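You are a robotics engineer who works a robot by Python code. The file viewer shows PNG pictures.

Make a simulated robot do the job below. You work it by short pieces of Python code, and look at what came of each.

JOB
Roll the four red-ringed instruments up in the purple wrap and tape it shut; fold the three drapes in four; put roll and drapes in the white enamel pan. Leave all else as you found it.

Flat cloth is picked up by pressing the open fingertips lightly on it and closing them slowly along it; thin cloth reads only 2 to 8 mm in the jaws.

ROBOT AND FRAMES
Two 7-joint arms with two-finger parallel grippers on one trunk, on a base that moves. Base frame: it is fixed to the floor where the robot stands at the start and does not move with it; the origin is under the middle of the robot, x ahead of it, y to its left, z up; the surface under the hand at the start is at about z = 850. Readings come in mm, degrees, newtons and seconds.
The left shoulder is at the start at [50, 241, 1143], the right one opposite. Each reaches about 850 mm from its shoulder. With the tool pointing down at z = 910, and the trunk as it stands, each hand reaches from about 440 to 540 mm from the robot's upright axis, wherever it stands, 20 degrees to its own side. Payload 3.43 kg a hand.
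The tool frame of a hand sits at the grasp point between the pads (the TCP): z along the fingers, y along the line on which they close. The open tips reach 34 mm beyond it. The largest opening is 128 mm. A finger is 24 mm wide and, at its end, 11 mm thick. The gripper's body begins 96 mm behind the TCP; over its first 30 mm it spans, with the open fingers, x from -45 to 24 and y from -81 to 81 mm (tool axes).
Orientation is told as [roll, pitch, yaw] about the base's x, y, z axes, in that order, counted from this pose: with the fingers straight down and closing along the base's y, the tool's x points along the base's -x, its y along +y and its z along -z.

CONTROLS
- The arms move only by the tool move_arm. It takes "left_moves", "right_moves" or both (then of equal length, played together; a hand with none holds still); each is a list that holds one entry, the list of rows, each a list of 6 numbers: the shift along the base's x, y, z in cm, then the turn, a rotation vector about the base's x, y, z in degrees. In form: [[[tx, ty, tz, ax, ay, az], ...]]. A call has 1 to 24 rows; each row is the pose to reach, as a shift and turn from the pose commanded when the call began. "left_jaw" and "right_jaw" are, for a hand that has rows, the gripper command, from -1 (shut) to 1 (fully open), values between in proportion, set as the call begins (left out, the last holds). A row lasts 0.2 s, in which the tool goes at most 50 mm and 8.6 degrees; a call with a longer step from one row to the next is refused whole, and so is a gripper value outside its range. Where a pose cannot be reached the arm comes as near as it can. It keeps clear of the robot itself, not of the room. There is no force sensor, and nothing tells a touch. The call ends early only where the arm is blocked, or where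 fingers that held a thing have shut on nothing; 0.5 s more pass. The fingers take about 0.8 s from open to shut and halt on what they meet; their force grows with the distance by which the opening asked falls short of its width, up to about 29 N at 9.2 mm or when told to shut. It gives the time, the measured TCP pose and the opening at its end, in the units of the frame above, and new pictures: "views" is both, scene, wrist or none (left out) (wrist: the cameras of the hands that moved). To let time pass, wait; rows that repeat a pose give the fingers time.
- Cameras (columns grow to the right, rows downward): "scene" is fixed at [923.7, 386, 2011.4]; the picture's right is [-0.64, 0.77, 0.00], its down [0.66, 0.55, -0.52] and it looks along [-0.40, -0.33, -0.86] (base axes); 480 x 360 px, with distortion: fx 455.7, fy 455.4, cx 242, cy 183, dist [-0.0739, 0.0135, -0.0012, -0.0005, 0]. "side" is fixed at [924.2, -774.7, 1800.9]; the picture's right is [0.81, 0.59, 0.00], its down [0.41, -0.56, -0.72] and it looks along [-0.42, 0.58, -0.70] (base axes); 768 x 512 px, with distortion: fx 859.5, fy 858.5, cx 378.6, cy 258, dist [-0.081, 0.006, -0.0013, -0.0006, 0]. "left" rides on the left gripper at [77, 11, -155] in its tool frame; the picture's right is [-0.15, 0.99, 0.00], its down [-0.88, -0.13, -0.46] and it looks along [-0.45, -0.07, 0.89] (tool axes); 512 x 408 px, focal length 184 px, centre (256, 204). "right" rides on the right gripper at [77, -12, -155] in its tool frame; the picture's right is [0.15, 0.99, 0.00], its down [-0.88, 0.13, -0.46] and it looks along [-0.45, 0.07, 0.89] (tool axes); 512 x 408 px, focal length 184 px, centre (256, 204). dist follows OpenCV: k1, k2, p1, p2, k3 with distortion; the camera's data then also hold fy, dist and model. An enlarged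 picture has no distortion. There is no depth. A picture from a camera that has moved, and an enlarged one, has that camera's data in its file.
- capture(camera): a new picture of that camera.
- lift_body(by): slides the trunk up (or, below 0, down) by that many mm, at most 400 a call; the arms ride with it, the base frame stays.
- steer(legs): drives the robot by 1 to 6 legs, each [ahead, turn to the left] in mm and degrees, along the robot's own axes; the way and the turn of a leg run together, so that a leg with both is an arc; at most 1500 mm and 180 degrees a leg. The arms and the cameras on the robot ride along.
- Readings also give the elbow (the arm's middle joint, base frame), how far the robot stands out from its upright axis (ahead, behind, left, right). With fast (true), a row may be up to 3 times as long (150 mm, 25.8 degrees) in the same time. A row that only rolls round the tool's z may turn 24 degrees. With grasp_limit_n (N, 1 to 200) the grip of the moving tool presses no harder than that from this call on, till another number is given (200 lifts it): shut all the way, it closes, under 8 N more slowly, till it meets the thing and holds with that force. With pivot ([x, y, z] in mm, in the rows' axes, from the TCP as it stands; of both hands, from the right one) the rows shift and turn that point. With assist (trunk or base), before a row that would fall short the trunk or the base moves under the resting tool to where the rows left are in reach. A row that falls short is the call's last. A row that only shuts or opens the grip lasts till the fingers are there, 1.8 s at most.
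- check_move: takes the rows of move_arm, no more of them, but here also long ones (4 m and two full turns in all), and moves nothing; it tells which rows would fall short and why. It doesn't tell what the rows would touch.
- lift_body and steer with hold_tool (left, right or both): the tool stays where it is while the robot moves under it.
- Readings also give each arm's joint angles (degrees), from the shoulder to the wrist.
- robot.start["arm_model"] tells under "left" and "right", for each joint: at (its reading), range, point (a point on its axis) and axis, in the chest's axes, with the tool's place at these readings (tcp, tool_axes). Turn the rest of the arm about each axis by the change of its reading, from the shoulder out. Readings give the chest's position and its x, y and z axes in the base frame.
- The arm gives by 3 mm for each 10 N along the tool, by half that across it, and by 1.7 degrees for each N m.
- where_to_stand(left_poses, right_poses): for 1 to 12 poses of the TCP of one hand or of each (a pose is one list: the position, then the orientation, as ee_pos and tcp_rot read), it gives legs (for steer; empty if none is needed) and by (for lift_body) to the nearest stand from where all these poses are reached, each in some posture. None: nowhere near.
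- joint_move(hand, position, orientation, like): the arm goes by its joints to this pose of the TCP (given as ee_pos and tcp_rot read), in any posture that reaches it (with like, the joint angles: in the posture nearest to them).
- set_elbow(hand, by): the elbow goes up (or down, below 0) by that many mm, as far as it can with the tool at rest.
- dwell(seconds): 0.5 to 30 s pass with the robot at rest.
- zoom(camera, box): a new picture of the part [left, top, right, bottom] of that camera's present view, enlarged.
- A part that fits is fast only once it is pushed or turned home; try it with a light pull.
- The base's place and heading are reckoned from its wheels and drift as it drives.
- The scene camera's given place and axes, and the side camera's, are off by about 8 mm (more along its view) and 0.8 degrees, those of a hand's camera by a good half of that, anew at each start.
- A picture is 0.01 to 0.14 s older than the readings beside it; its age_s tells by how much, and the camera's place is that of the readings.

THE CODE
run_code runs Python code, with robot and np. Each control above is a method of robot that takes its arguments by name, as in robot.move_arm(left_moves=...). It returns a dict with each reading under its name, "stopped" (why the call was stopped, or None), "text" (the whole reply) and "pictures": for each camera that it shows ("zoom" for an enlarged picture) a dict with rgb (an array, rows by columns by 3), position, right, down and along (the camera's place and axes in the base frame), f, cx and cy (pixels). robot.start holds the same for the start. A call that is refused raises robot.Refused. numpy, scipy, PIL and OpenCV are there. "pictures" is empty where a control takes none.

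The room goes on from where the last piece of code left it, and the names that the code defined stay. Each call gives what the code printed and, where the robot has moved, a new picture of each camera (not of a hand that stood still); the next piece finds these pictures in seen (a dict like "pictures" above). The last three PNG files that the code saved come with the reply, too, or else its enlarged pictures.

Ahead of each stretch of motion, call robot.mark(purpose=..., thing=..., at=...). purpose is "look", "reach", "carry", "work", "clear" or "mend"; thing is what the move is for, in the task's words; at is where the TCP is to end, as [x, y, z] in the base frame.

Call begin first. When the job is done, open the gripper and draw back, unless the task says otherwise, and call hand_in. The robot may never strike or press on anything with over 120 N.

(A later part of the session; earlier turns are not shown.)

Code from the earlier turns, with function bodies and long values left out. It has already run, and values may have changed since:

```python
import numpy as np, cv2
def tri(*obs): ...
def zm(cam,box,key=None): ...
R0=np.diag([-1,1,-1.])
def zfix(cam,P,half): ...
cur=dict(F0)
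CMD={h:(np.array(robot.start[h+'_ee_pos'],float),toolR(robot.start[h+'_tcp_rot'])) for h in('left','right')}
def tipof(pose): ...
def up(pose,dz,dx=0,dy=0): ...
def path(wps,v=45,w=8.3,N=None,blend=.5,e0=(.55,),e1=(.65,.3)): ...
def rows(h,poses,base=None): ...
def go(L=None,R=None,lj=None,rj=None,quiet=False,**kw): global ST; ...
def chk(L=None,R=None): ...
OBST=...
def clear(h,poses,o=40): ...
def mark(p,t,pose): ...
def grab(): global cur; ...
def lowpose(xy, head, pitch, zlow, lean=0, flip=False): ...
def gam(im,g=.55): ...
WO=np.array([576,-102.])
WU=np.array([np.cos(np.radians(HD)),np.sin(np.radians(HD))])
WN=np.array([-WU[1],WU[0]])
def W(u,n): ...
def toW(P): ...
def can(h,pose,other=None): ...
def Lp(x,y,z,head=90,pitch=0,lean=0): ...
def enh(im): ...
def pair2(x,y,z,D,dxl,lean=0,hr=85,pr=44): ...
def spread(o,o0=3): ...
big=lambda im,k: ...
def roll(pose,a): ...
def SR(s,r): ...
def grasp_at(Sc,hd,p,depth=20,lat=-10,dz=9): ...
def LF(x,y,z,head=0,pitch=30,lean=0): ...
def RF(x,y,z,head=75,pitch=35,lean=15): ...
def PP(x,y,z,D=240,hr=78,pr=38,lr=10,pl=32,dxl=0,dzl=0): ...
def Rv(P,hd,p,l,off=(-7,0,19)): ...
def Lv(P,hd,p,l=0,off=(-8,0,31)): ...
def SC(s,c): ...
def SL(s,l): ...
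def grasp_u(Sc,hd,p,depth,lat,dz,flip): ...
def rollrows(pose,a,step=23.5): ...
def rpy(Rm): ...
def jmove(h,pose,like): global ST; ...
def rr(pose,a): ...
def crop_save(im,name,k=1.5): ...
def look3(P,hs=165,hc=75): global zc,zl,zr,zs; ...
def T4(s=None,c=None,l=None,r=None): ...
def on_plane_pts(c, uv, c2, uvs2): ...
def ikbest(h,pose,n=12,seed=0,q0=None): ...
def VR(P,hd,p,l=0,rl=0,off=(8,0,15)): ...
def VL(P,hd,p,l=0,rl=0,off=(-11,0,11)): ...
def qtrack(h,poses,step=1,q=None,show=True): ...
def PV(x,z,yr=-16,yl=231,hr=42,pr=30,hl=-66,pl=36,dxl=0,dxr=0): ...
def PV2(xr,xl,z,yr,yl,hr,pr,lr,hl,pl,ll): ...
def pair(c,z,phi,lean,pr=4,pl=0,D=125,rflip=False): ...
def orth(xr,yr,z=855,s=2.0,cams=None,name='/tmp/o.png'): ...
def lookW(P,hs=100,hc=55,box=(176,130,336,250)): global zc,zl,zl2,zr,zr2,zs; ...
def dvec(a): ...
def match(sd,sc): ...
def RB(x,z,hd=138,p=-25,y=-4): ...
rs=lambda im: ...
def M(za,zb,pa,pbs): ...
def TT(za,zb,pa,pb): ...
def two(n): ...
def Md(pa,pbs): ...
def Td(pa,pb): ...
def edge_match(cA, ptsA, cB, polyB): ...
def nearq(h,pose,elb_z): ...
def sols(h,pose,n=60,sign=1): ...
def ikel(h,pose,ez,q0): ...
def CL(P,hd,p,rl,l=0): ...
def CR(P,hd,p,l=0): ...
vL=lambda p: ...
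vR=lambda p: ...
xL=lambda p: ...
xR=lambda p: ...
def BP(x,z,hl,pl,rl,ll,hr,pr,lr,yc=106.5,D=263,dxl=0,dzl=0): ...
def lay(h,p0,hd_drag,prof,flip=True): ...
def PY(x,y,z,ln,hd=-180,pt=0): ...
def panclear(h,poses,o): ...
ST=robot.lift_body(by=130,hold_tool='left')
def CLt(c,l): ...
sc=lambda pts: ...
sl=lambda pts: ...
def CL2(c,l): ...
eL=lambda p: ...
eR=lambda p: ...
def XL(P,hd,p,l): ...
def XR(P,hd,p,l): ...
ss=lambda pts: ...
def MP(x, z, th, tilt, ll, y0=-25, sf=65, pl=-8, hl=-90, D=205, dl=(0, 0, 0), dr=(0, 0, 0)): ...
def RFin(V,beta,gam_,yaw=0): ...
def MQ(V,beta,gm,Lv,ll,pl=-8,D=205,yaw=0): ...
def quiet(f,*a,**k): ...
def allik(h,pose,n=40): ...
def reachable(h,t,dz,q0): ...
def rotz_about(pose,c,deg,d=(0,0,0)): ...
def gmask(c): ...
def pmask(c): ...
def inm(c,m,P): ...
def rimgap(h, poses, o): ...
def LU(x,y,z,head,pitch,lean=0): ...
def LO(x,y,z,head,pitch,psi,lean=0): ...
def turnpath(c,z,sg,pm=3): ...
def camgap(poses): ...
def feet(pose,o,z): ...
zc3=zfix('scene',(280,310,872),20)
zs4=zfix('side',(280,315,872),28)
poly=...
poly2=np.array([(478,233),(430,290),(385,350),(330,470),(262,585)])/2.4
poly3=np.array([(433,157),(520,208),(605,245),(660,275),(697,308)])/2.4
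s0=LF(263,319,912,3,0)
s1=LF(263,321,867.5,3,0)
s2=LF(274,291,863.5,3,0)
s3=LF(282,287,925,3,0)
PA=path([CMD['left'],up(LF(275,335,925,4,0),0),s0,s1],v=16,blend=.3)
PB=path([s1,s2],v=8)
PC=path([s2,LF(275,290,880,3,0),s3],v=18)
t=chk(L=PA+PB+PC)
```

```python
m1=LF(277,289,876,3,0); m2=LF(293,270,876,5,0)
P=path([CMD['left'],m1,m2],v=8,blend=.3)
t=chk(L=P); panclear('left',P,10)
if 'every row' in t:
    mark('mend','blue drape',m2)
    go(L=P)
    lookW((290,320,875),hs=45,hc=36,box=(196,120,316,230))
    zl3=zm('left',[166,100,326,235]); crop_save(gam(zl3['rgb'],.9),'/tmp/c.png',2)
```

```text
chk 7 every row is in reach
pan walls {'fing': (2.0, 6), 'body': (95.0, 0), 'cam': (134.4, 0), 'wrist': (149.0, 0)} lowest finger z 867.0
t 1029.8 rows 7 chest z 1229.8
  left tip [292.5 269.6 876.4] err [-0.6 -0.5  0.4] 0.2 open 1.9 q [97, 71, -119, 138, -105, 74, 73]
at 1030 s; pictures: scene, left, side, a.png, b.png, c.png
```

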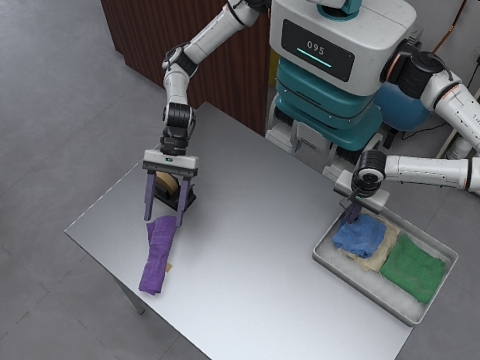

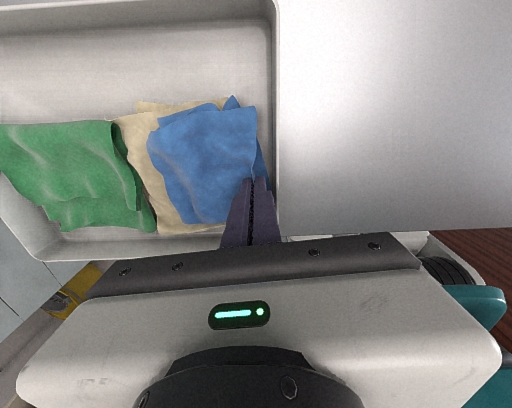

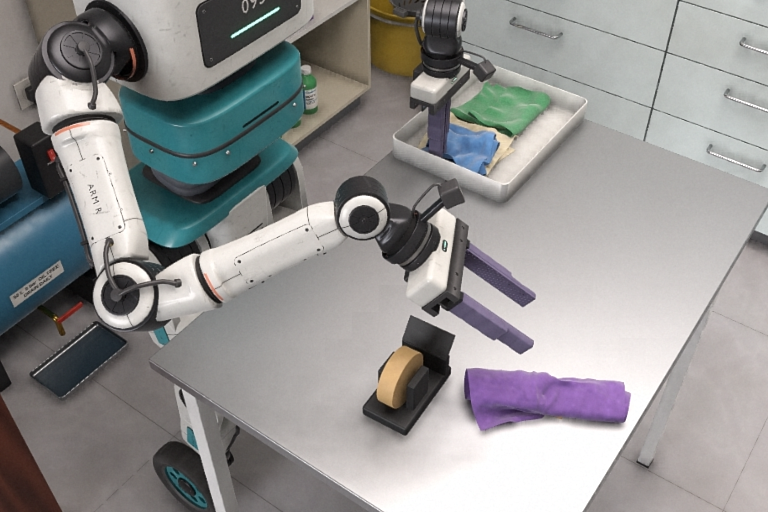

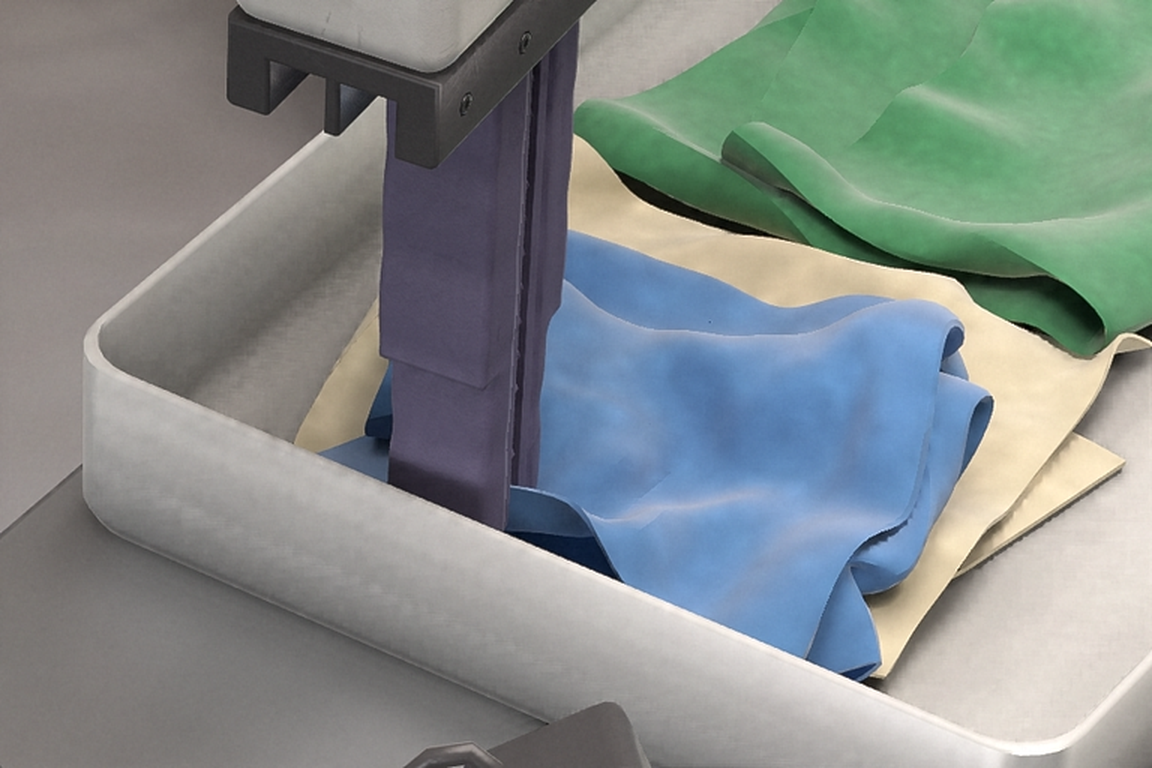

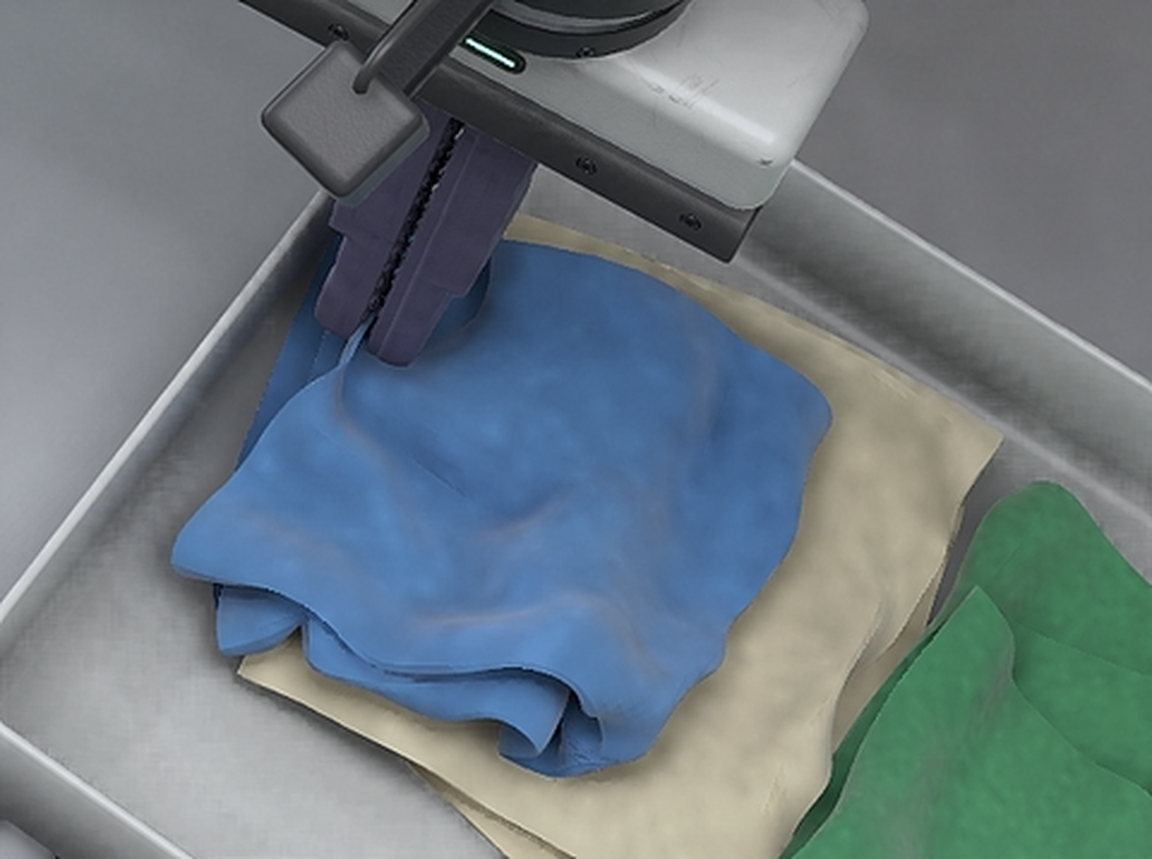

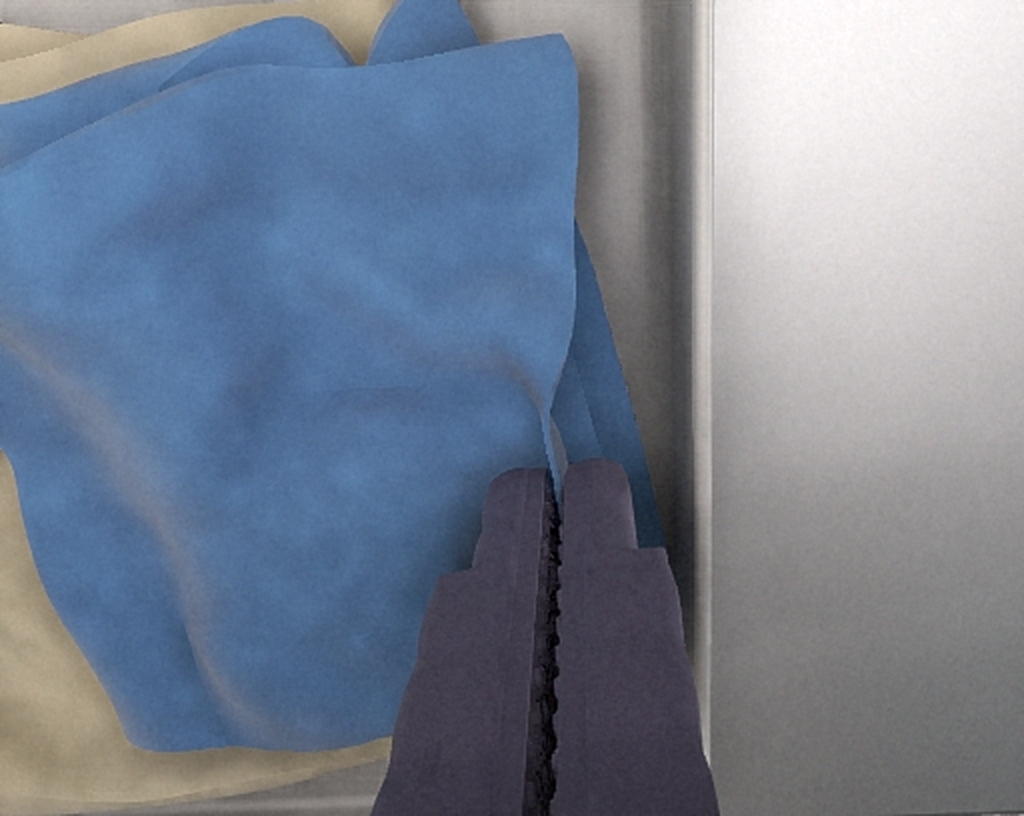

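```python
m3=up(m2,0,0,3)
mark('clear','blue drape',LF(330,345,1010,0,5))
go(L=[m3],lj=12,quiet=True)
P=path([m3,up(m3,45,0,2),LF(318,330,985,0,4)],v=24)
go(L=P)
lookW((300,330,870),hs=48,hc=40,box=(196,120,316,230))
zl3=zm('left',[226,120,336,215]); crop_save(gam(zl3['rgb'],.9),'/tmp/c.png',2)
```

```text
t 1032.5 rows 7 chest z 1229.8
  left tip [317.1 329.7 985.2] err [-0.8 -0.3  0.2] 0.1 open 11.8 q [111, 86, -106, 136, -88, 90, 50]
at 1033 s; pictures: scene, left, side, a.png, b.png, c.png
```

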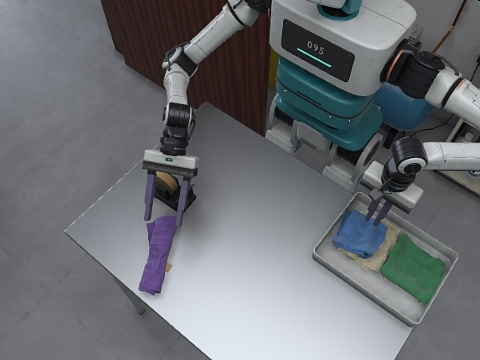

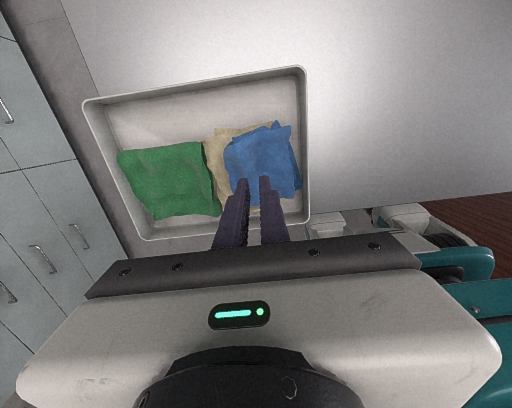

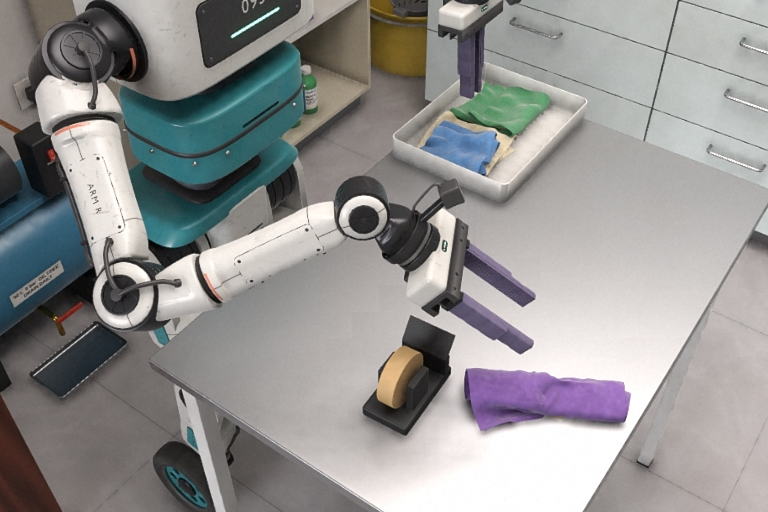

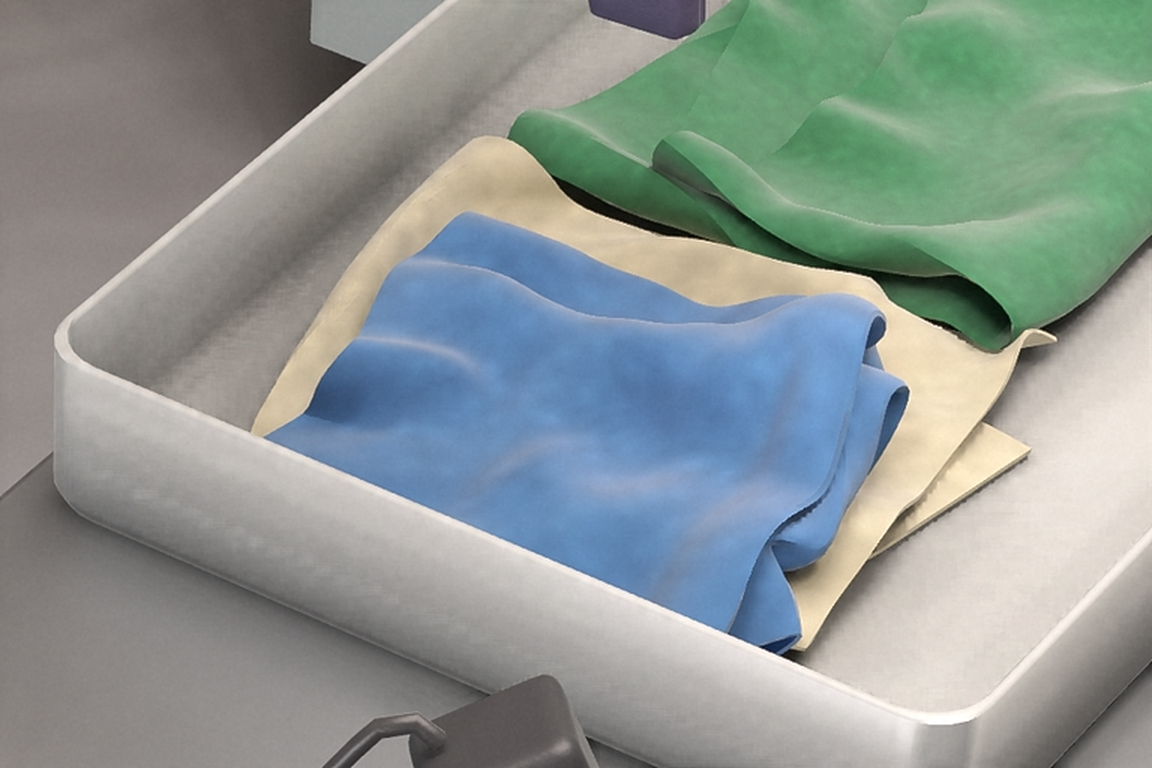

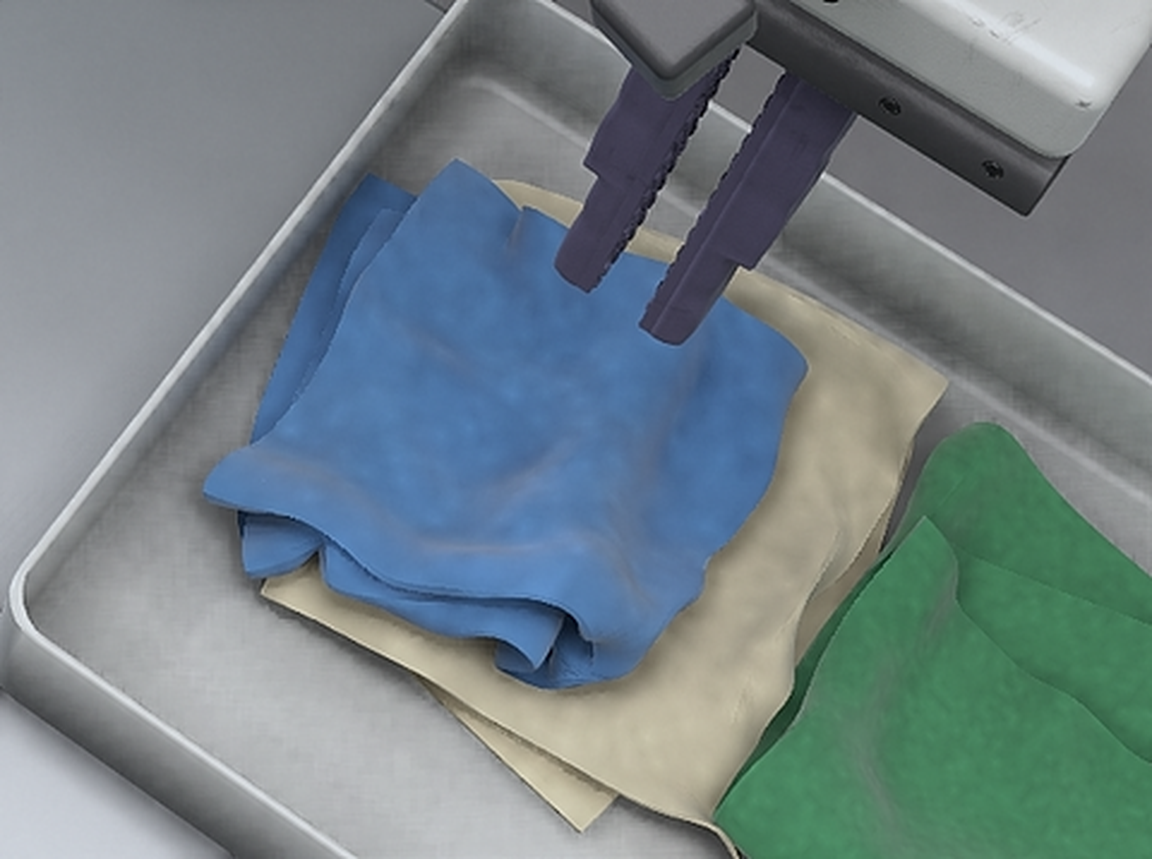

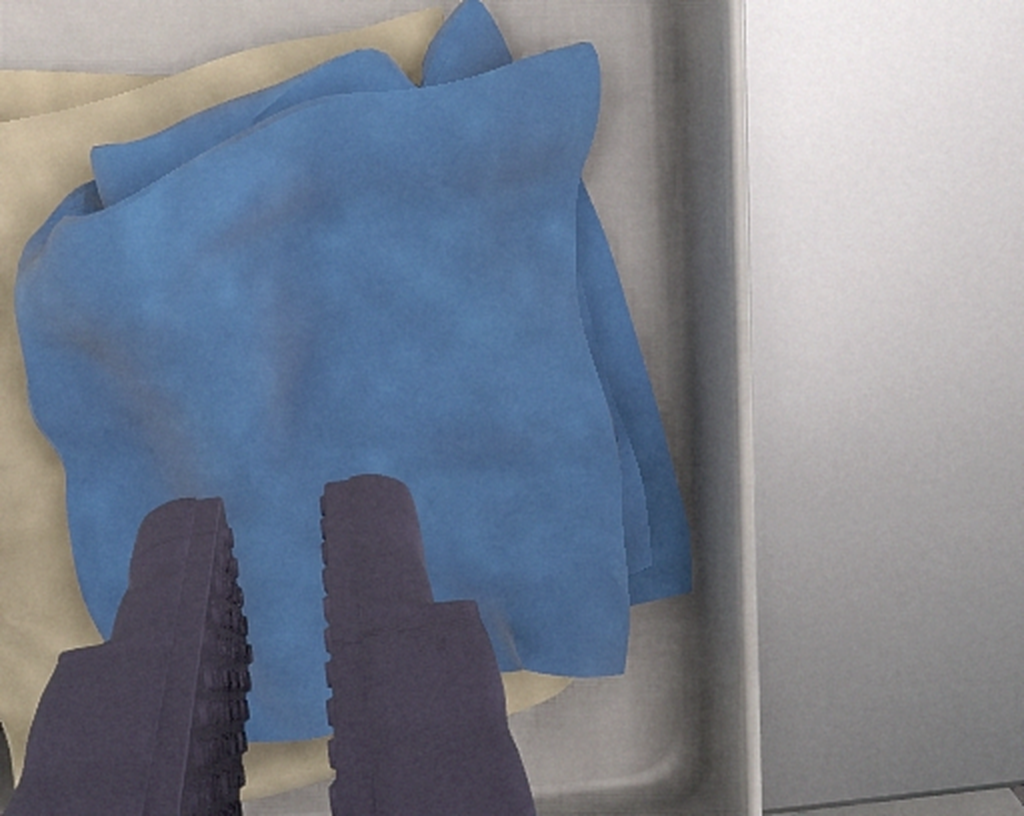

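```python
import inspect
print(OBST)
print(CMD)
grab()
from PIL import Image
Image.fromarray(cur['side']['rgb']).resize((1152,768)).save('a.png')
Image.fromarray(cur['scene']['rgb']).resize((1152,864)).save('b.png')
Image.fromarray(np.hstack([cur['left']['rgb'],cur['right']['rgb']])).resize((1536,612)).save('c.png')
```

```text
{'disp': ((495, 572), (-242, -115), (850, 950)), 'pan': ((205, 442), (238, 566), (850, 902)), 'blue': ((250, 432), (25, 220), (850, 878))}
{'left': (array([ 315.62827989,  330.        , 1018.91717771]), array([[ 9.97564050e-01,  1.24576902e-16,  6.97564737e-02],
       [ 1.33206681e-16, -1.00000000e+00,  5.18819726e-19],
       [ 6.97564737e-02,  8.81229979e-18, -9.97564050e-01]])), 'right': (array([ 631.12782743,  -92.16347946, 1005.93249016]), array([[ 5.48558391e-01,  4.53990500e-01,  7.02122723e-01],
       [ 2.79504461e-01, -8.91006524e-01,  3.57749396e-01],
       [ 7.88010754e-01,  7.24120014e-17, -6.15661475e-01]]))}
at 1033 s; pictures: a.png, b.png, c.png
```

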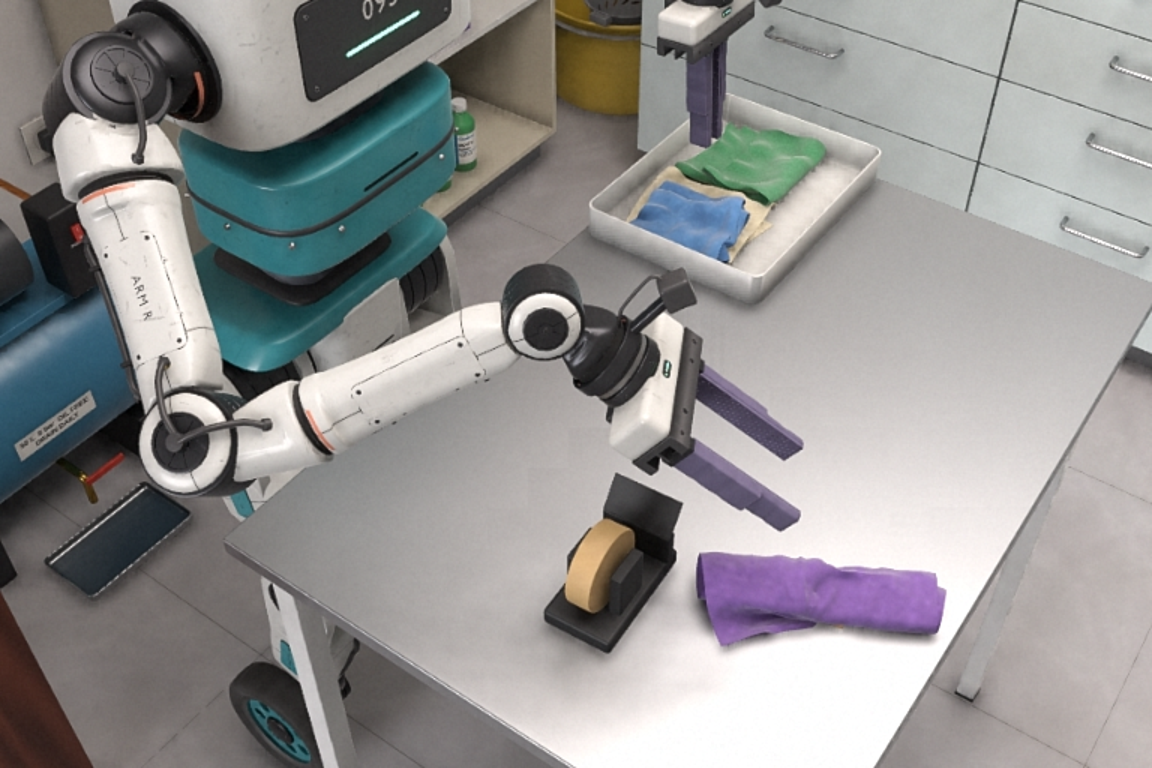

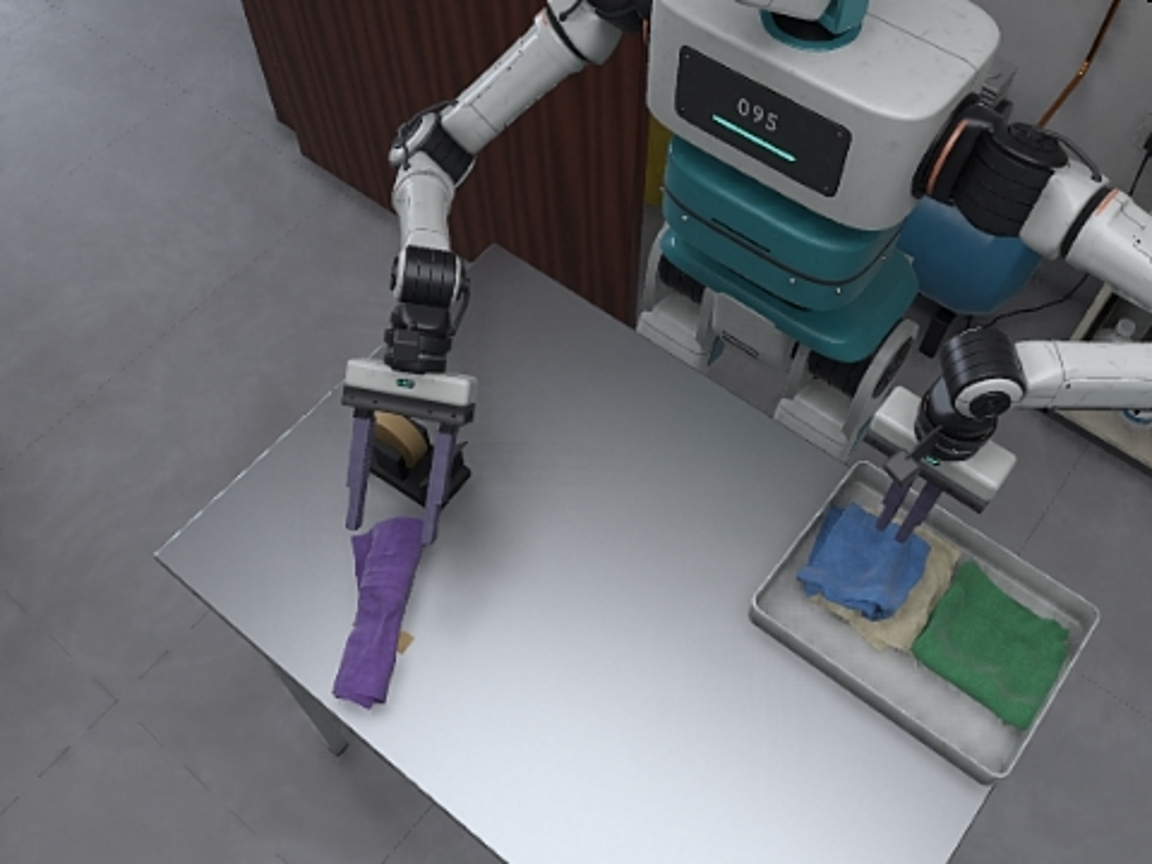

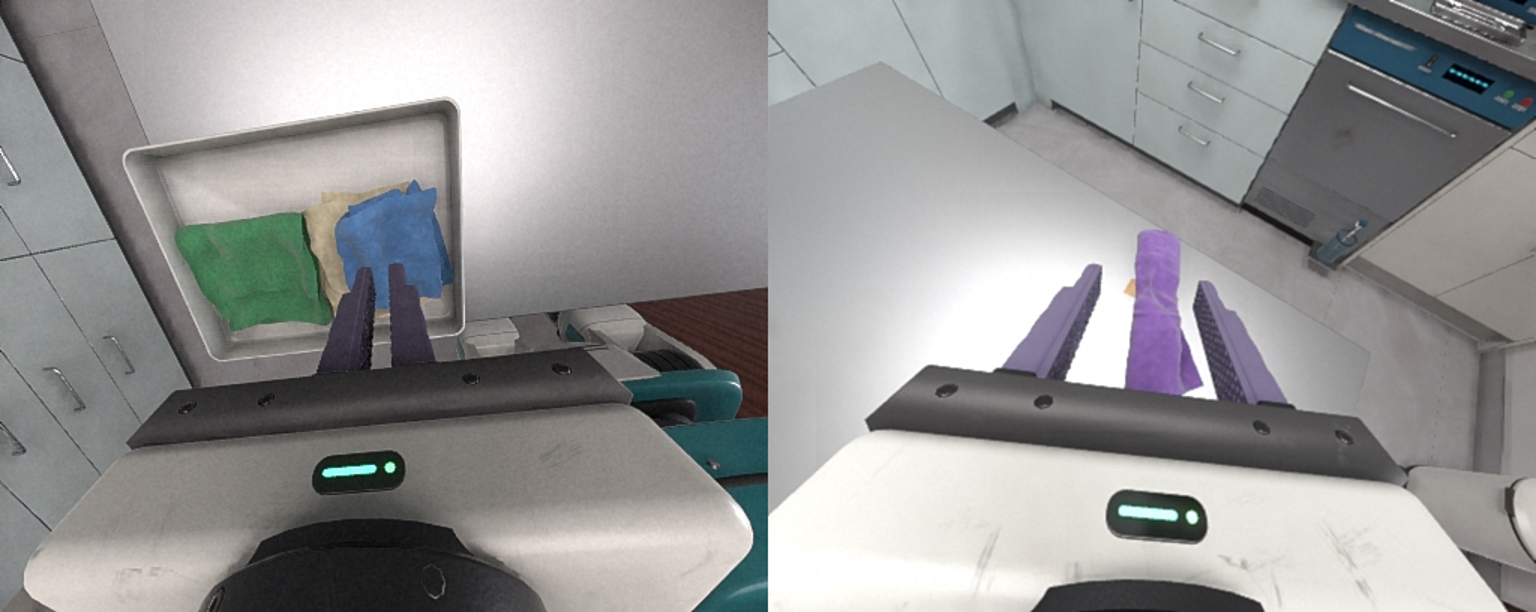

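```python
P=np.array([695,-80,860.])
grab(); zs=zfix('side',P,65); zc=zfix('scene',P,42); zr2=zm('right',[196,140,326,275])
crop_save(zs['rgb'],'a.png',1.5); crop_save(gam(zr2['rgb'],1.0),'c.png',2)
orth((560,820),(-190,10),z=860,s=2.6,cams=(zs,zc,zr2),name='b.png')
print(WO,WU,WN, ST['text'])
```

```text
[ 576. -102.] [0.89100652 0.4539905 ] [-0.4539905   0.89100652] clock: 1032.5
left_ee_pos: [314.8, 329.7, 1019.1]
left_tcp_rot: [0.0, 3.9, 179.9]
left_opening: 11.8
left_joint angles: [110.7, 85.5, -105.5, 136.1, -88.2, 89.9, 50.4]
left_elbow: [93.0, 549.0, 1240.0]
right_ee_pos: [630.9, -92.4, 1006.4]
right_tcp_rot: [0.0, 51.8, -153.1]
right_opening: 70.3
right_joint angles: [46.4, 27.5, -43.8, 98.8, -145.3, 64.2, 21.0]
right_elbow: [264.0, -372.0, 1046.0]
left joints allow a turn about the tool's z of: [220.0, -120.0]
trunk travel left (down, up): [-401.0, 0.0]
robot x, y, heading: [1.7, 2.0, -0.2]
stands out: [680.0, 280.0, 610.0, 440.0]
chest position: [0.1, 0.0, 1229.8]
chest axes: [[1.0, 0.0, 0.0], [0.0, 1.0, 0.0], [0.0, 0.0, 1.0]]
at 1033 s; pictures: a.png, c.png, b.png
```

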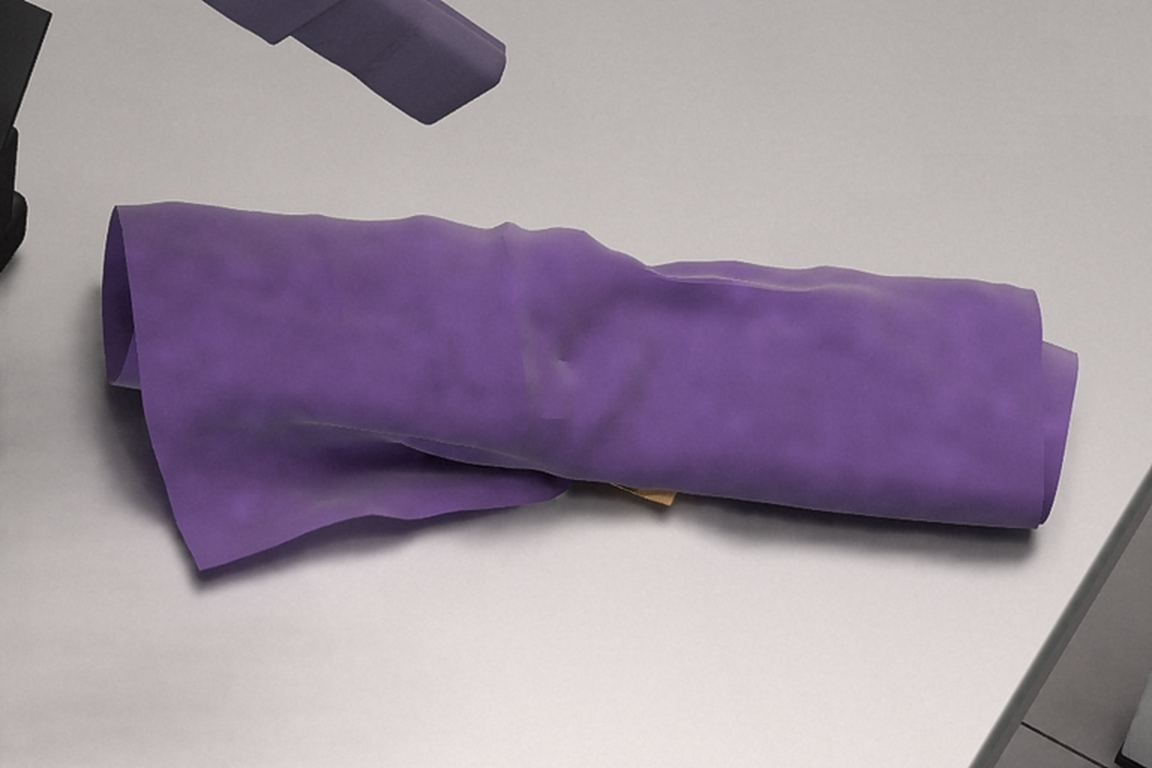

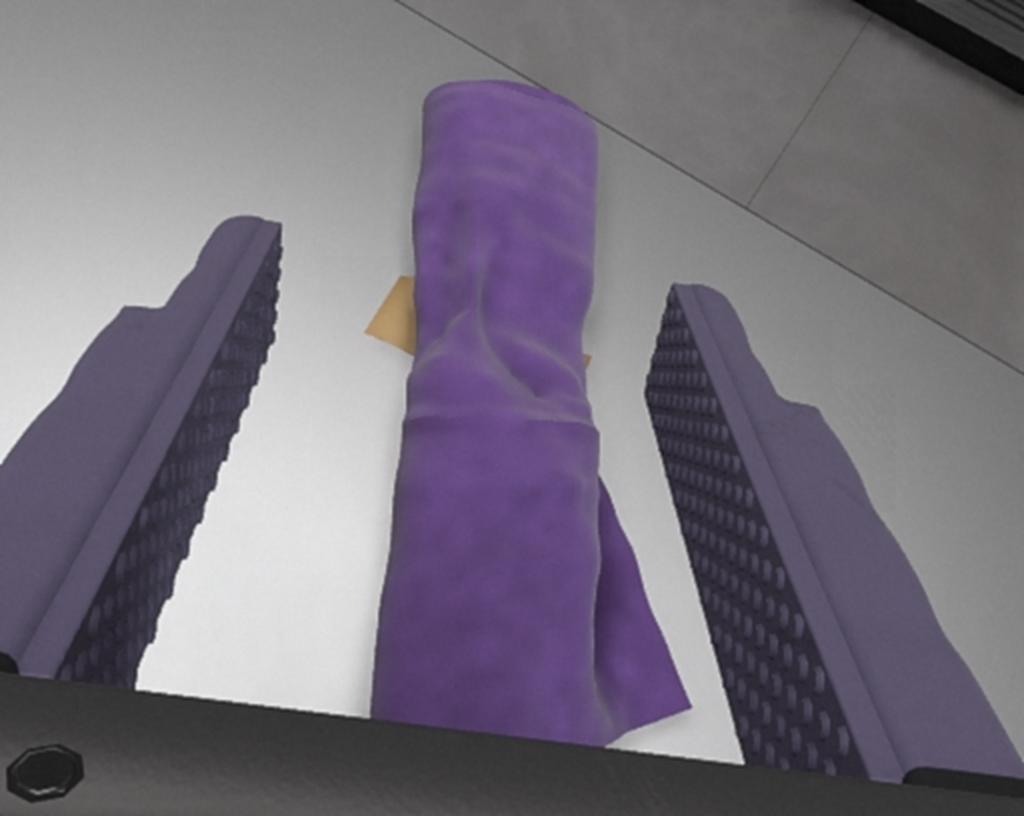

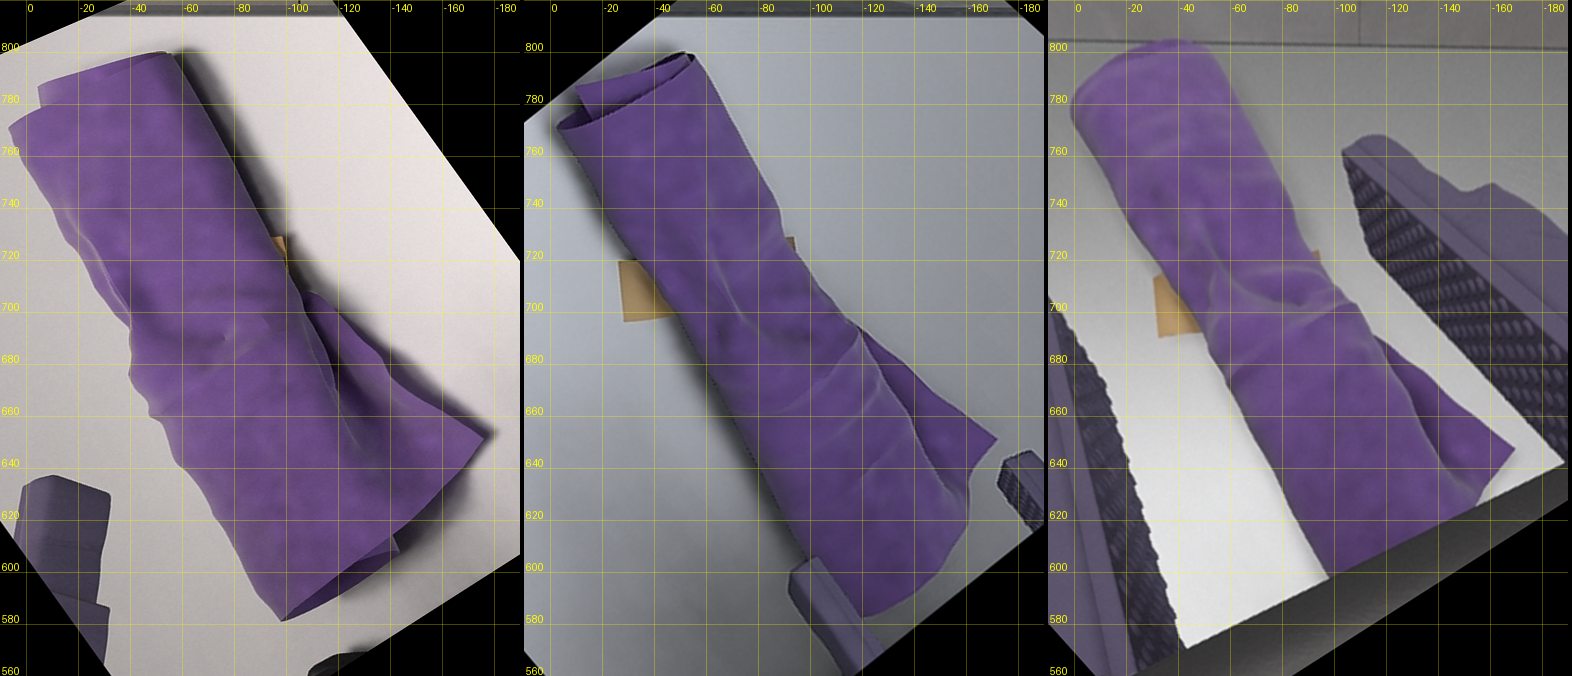

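```python
OBST.pop('blue',None)
def uN(p): d=np.array(p[:2])-WO-np.array([0,.7]); return np.array([d@WU,d@WN]).round(1)
for p in [(697,-29),(719,-26),(699,-47),(729,-94),(685,-53),(668,-62),(690,-112),(670,-125),(651,-172),(600,-98),(770,-3),(798,-54),(570,-117),(497,-117)]: print(p,uN(p))
for pitch in (35,40,45,50,55):
    g=lowpose(W(106,-33),27,pitch,852.5,0,True)
    print(pitch,tipof(g).round(1),can('right',g)); clear('right',[g],80)
import time
for pitch in (40,45,50,55,60):
    for head in (90,85,80):
        print(pitch,head,[ (y,can('right',lowpose((403,y),head,pitch,857,0,True),LF(480,560,1050,0,10))[:45]) for y in (362,385)])
```

```text
(697, -29) [140.6   9.5]
(719, -26) [161.6   2.2]
(699, -47) [134.2  -7.5]
(729, -94) [139.6 -63. ]
(685, -53) [119.   -6.4]
(668, -62) [99.8 -6.8]
(690, -112) [ 96.7 -61.3]
(670, -125) [ 73.  -63.8]
(651, -172) [ 34.7 -97. ]
(600, -98) [22.9 -8. ]
(770, -3) [217.5  -0.5]
(798, -54) [219.3 -58.6]
(570, -117) [-12.5 -11.3]
(497, -117) [-77.5  21.9]
35 [692.7 -78.9 859.4] ok
right clear {'fing-table': (2.2, 0), 'body-disp': (5.7, 0)}
40 [692.3 -79.1 860.2] ok
right clear {'fing-table': (2.2, 0), 'body-disp': (0.0, 0), 'wrist-disp': (24.4, 0)}
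45 [691.7 -79.4 861. ] ok
right clear {'fing-table': (2.2, 0), 'fing-disp': (28.4, 0), 'body-disp': (0.0, 0), 'wrist-disp': (11.7, 0)}
50 [691.2 -79.7 861.7] ok
right clear {'fing-table': (2.2, 0), 'fing-disp': (22.9, 0), 'body-disp': (0.0, 0), 'wrist-disp': (0.0, 0)}
55 [690.5 -80.  862.3] ok
right clear {'fing-table': (2.2, 0), 'fing-disp': (19.2, 0), 'body-disp': (0.0, 0), 'wrist-disp': (0.0, 0)}
40 90 [(362, "the arm would meet the robot's body; short by"), (385, "the arm would meet the robot's body; short by")]
40 85 [(362, "the arm would meet the robot's body; short by"), (385, "the arm would meet the robot's body; short by")]
40 80 [(362, "the arm would meet the robot's body; short by"), (385, "the arm would meet the robot's body; short by")]
45 90 [(362, "the arm would meet the robot's body; short by"), (385, "the arm would meet the robot's body; short by")]
45 85 [(362, "the arm would meet the robot's body; short by"), (385, "the arm would meet the robot's body; short by")]
45 80 [(362, "the arm would meet the robot's body; short by"), (385, "the arm would meet the robot's body; short by")]
50 90 [(362, "the arm would meet the robot's body; short by"), (385, "the arm would meet the robot's body; short by")]
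50 85 [(362, "the arm would meet the robot's body; short by"), (385, "the arm would meet the robot's body; short by")]
50 80 [(362, "the arm would meet the robot's body; short by"), (385, "the arm would meet the robot's body; short by")]
55 90 [(362, "the arm would meet the robot's body; short by"), (385, "the arm would meet the robot's body; short by")]
55 85 [(362, "the arm would meet the robot's body; short by"), (385, "the arm would meet the robot's body; short by")]
55 80 [(362, "the arm would meet the robot's body; short by"), (385, "the arm would meet the robot's body; short by")]
60 90 [(362, "the arm would meet the robot's body; short by"), (385, "the arm would meet the robot's body; short by")]
60 85 [(362, 'ok'), (385, "the arm would meet the robot's body; short by")]
60 80 [(362, 'ok'), (385, "the arm would meet the robot's body; short by")]
at 1033 s; pictures: scene, side
```

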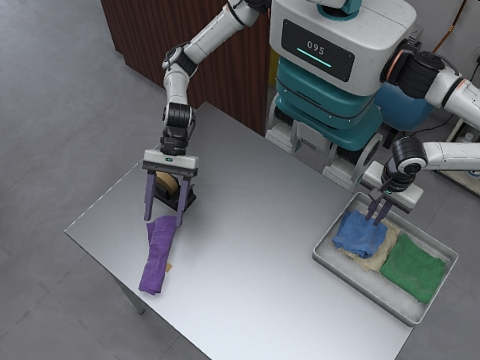

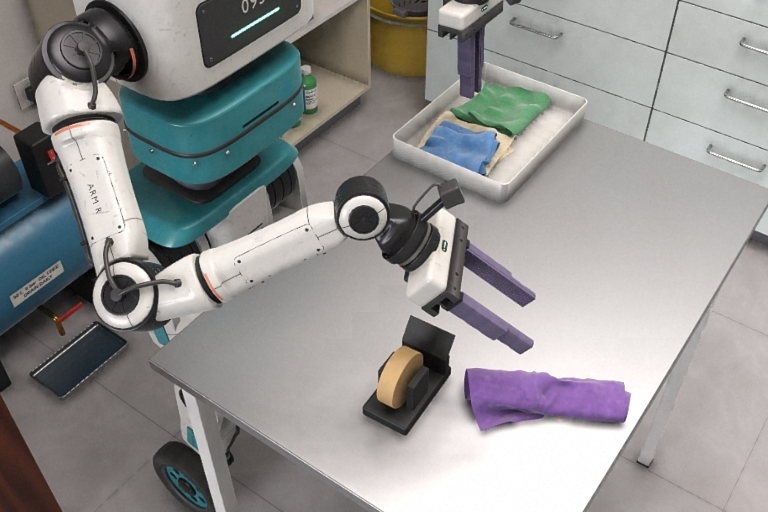

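```python
P=np.array([535,-170,900.])
grab(); zs=zfix('side',P,75); zc=zfix('scene',P,40)
crop_save(zs['rgb'],'a.png',1.5); crop_save(gam(zc['rgb'],.6),'b.png',2.4)
def told(pose):
    from scipy.spatial.transform import Rotation as Rot
    return list(map(float,pose[0]))+list(map(float,Rot.from_matrix(pose[1]@R0.T).as_euler('xyz',degrees=True)))
print(told(CMD['right']))
for pitch in (30,35,40,45,50):
    for head in (90,84):
        p=lowpose((403,365),head,pitch,857,0,True)
        t=robot.check_move(right_moves=[rows('right',[p])],left_moves=[rows('left',[LF(480,560,1050,0,10)])])['text']
        w=robot.where_to_stand(right_poses=[told(p),told(up(p,70))])
        print(pitch,head,t,'|',w['text'])
```

```text
[631.1278274317979, -92.16347945822179, 1005.9324901610723, 1.2722218725854067e-14, 52.0, -153.0]
30 90 right hand would fall short: row 1 (row 1: the arm would meet the robot's body; short by 89.0 mm and 11.0 degrees; no clear posture reaches the last pose from here; with assist the robot looks for a place from which the rows are in reach) | legs: [[0.0, 63.4], [167.7, 0.0], [0.0, -63.4]]
by: 0.0
30 84 right hand would fall short: row 1 (row 1: the arm would meet the robot's body; short by 90.0 mm and 11.0 degrees; no clear posture reaches the last pose from here; with assist the robot looks for a place from which the rows are in reach) | legs: [[0.0, 45.0], [106.1, 0.0], [0.0, -45.0]]
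by: -100.0
35 90 right hand would fall short: row 1 (row 1: the arm would meet the robot's body; short by 70.0 mm and 9.0 degrees; no clear posture reaches the last pose from here; with assist the robot looks for a place from which the rows are in reach) | legs: [[0.0, 45.0], [106.1, 0.0], [0.0, -45.0]]
by: 0.0
35 84 right hand would fall short: row 1 (row 1: the arm would meet the robot's body; short by 70.0 mm and 8.0 degrees; no clear posture reaches the last pose from here; with assist the robot looks for a place from which the rows are in reach) | legs: [[0.0, 45.0], [106.1, 0.0], [0.0, -45.0]]
by: 0.0
40 90 right hand would fall short: row 1 (row 1: the arm would meet the robot's body; short by 58.0 mm and 7.0 degrees; no clear posture reaches the last pose from here; with assist the robot looks for a place from which the rows are in reach) | legs: [[0.0, 45.0], [106.1, 0.0], [0.0, -45.0]]
by: 0.0
40 84 right hand would fall short: row 1 (row 1: the arm would meet the robot's body; short by 54.0 mm and 6.0 degrees; no clear posture reaches the last pose from here; with assist the robot looks for a place from which the rows are in reach) | legs: [[0.0, 45.0], [106.1, 0.0], [0.0, -45.0]]
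by: 0.0
45 90 right hand would fall short: row 1 (row 1: the arm would meet the robot's body; short by 46.0 mm and 6.0 degrees; no clear posture reaches the last pose from here; with assist the robot looks for a place from which the rows are in reach) | legs: [[0.0, 45.0], [106.1, 0.0], [0.0, -45.0]]
by: 0.0
45 84 right hand would fall short: row 1 (row 1: the arm would meet the robot's body; short by 35.0 mm and 4.0 degrees; no clear posture reaches the last pose from here; it does with the tool turned by [30.0, -3.0, 0.0] degrees about the base axes; with assist the robot looks for a place from which the rows are in reach) | legs: [[0.0, 45.0], [106.1, 0.0], [0.0, -45.0]]
by: 0.0
50 90 right hand would fall short: row 1 (row 1: the arm would meet the robot's body; short by 35.0 mm and 4.0 degrees; the last pose is in reach with the trunk moved by -150.0 mm; with assist the robot looks for a place from which the rows are in reach) | legs: [[0.0, 45.0], [106.1, 0.0], [0.0, -45.0]]
by: 0.0
50 84 right hand would fall short: row 1 (row 1: the arm would meet the robot's body; short by 22.0 mm and 2.0 degrees; the last pose is in reach with the trunk moved by -100.0 mm; with assist the robot looks for a place from which the rows are in reach) | legs: [[0.0, 45.0], [106.1, 0.0], [0.0, -45.0]]
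by: 0.0
at 1033 s; pictures: scene, side, a.png, b.png
```

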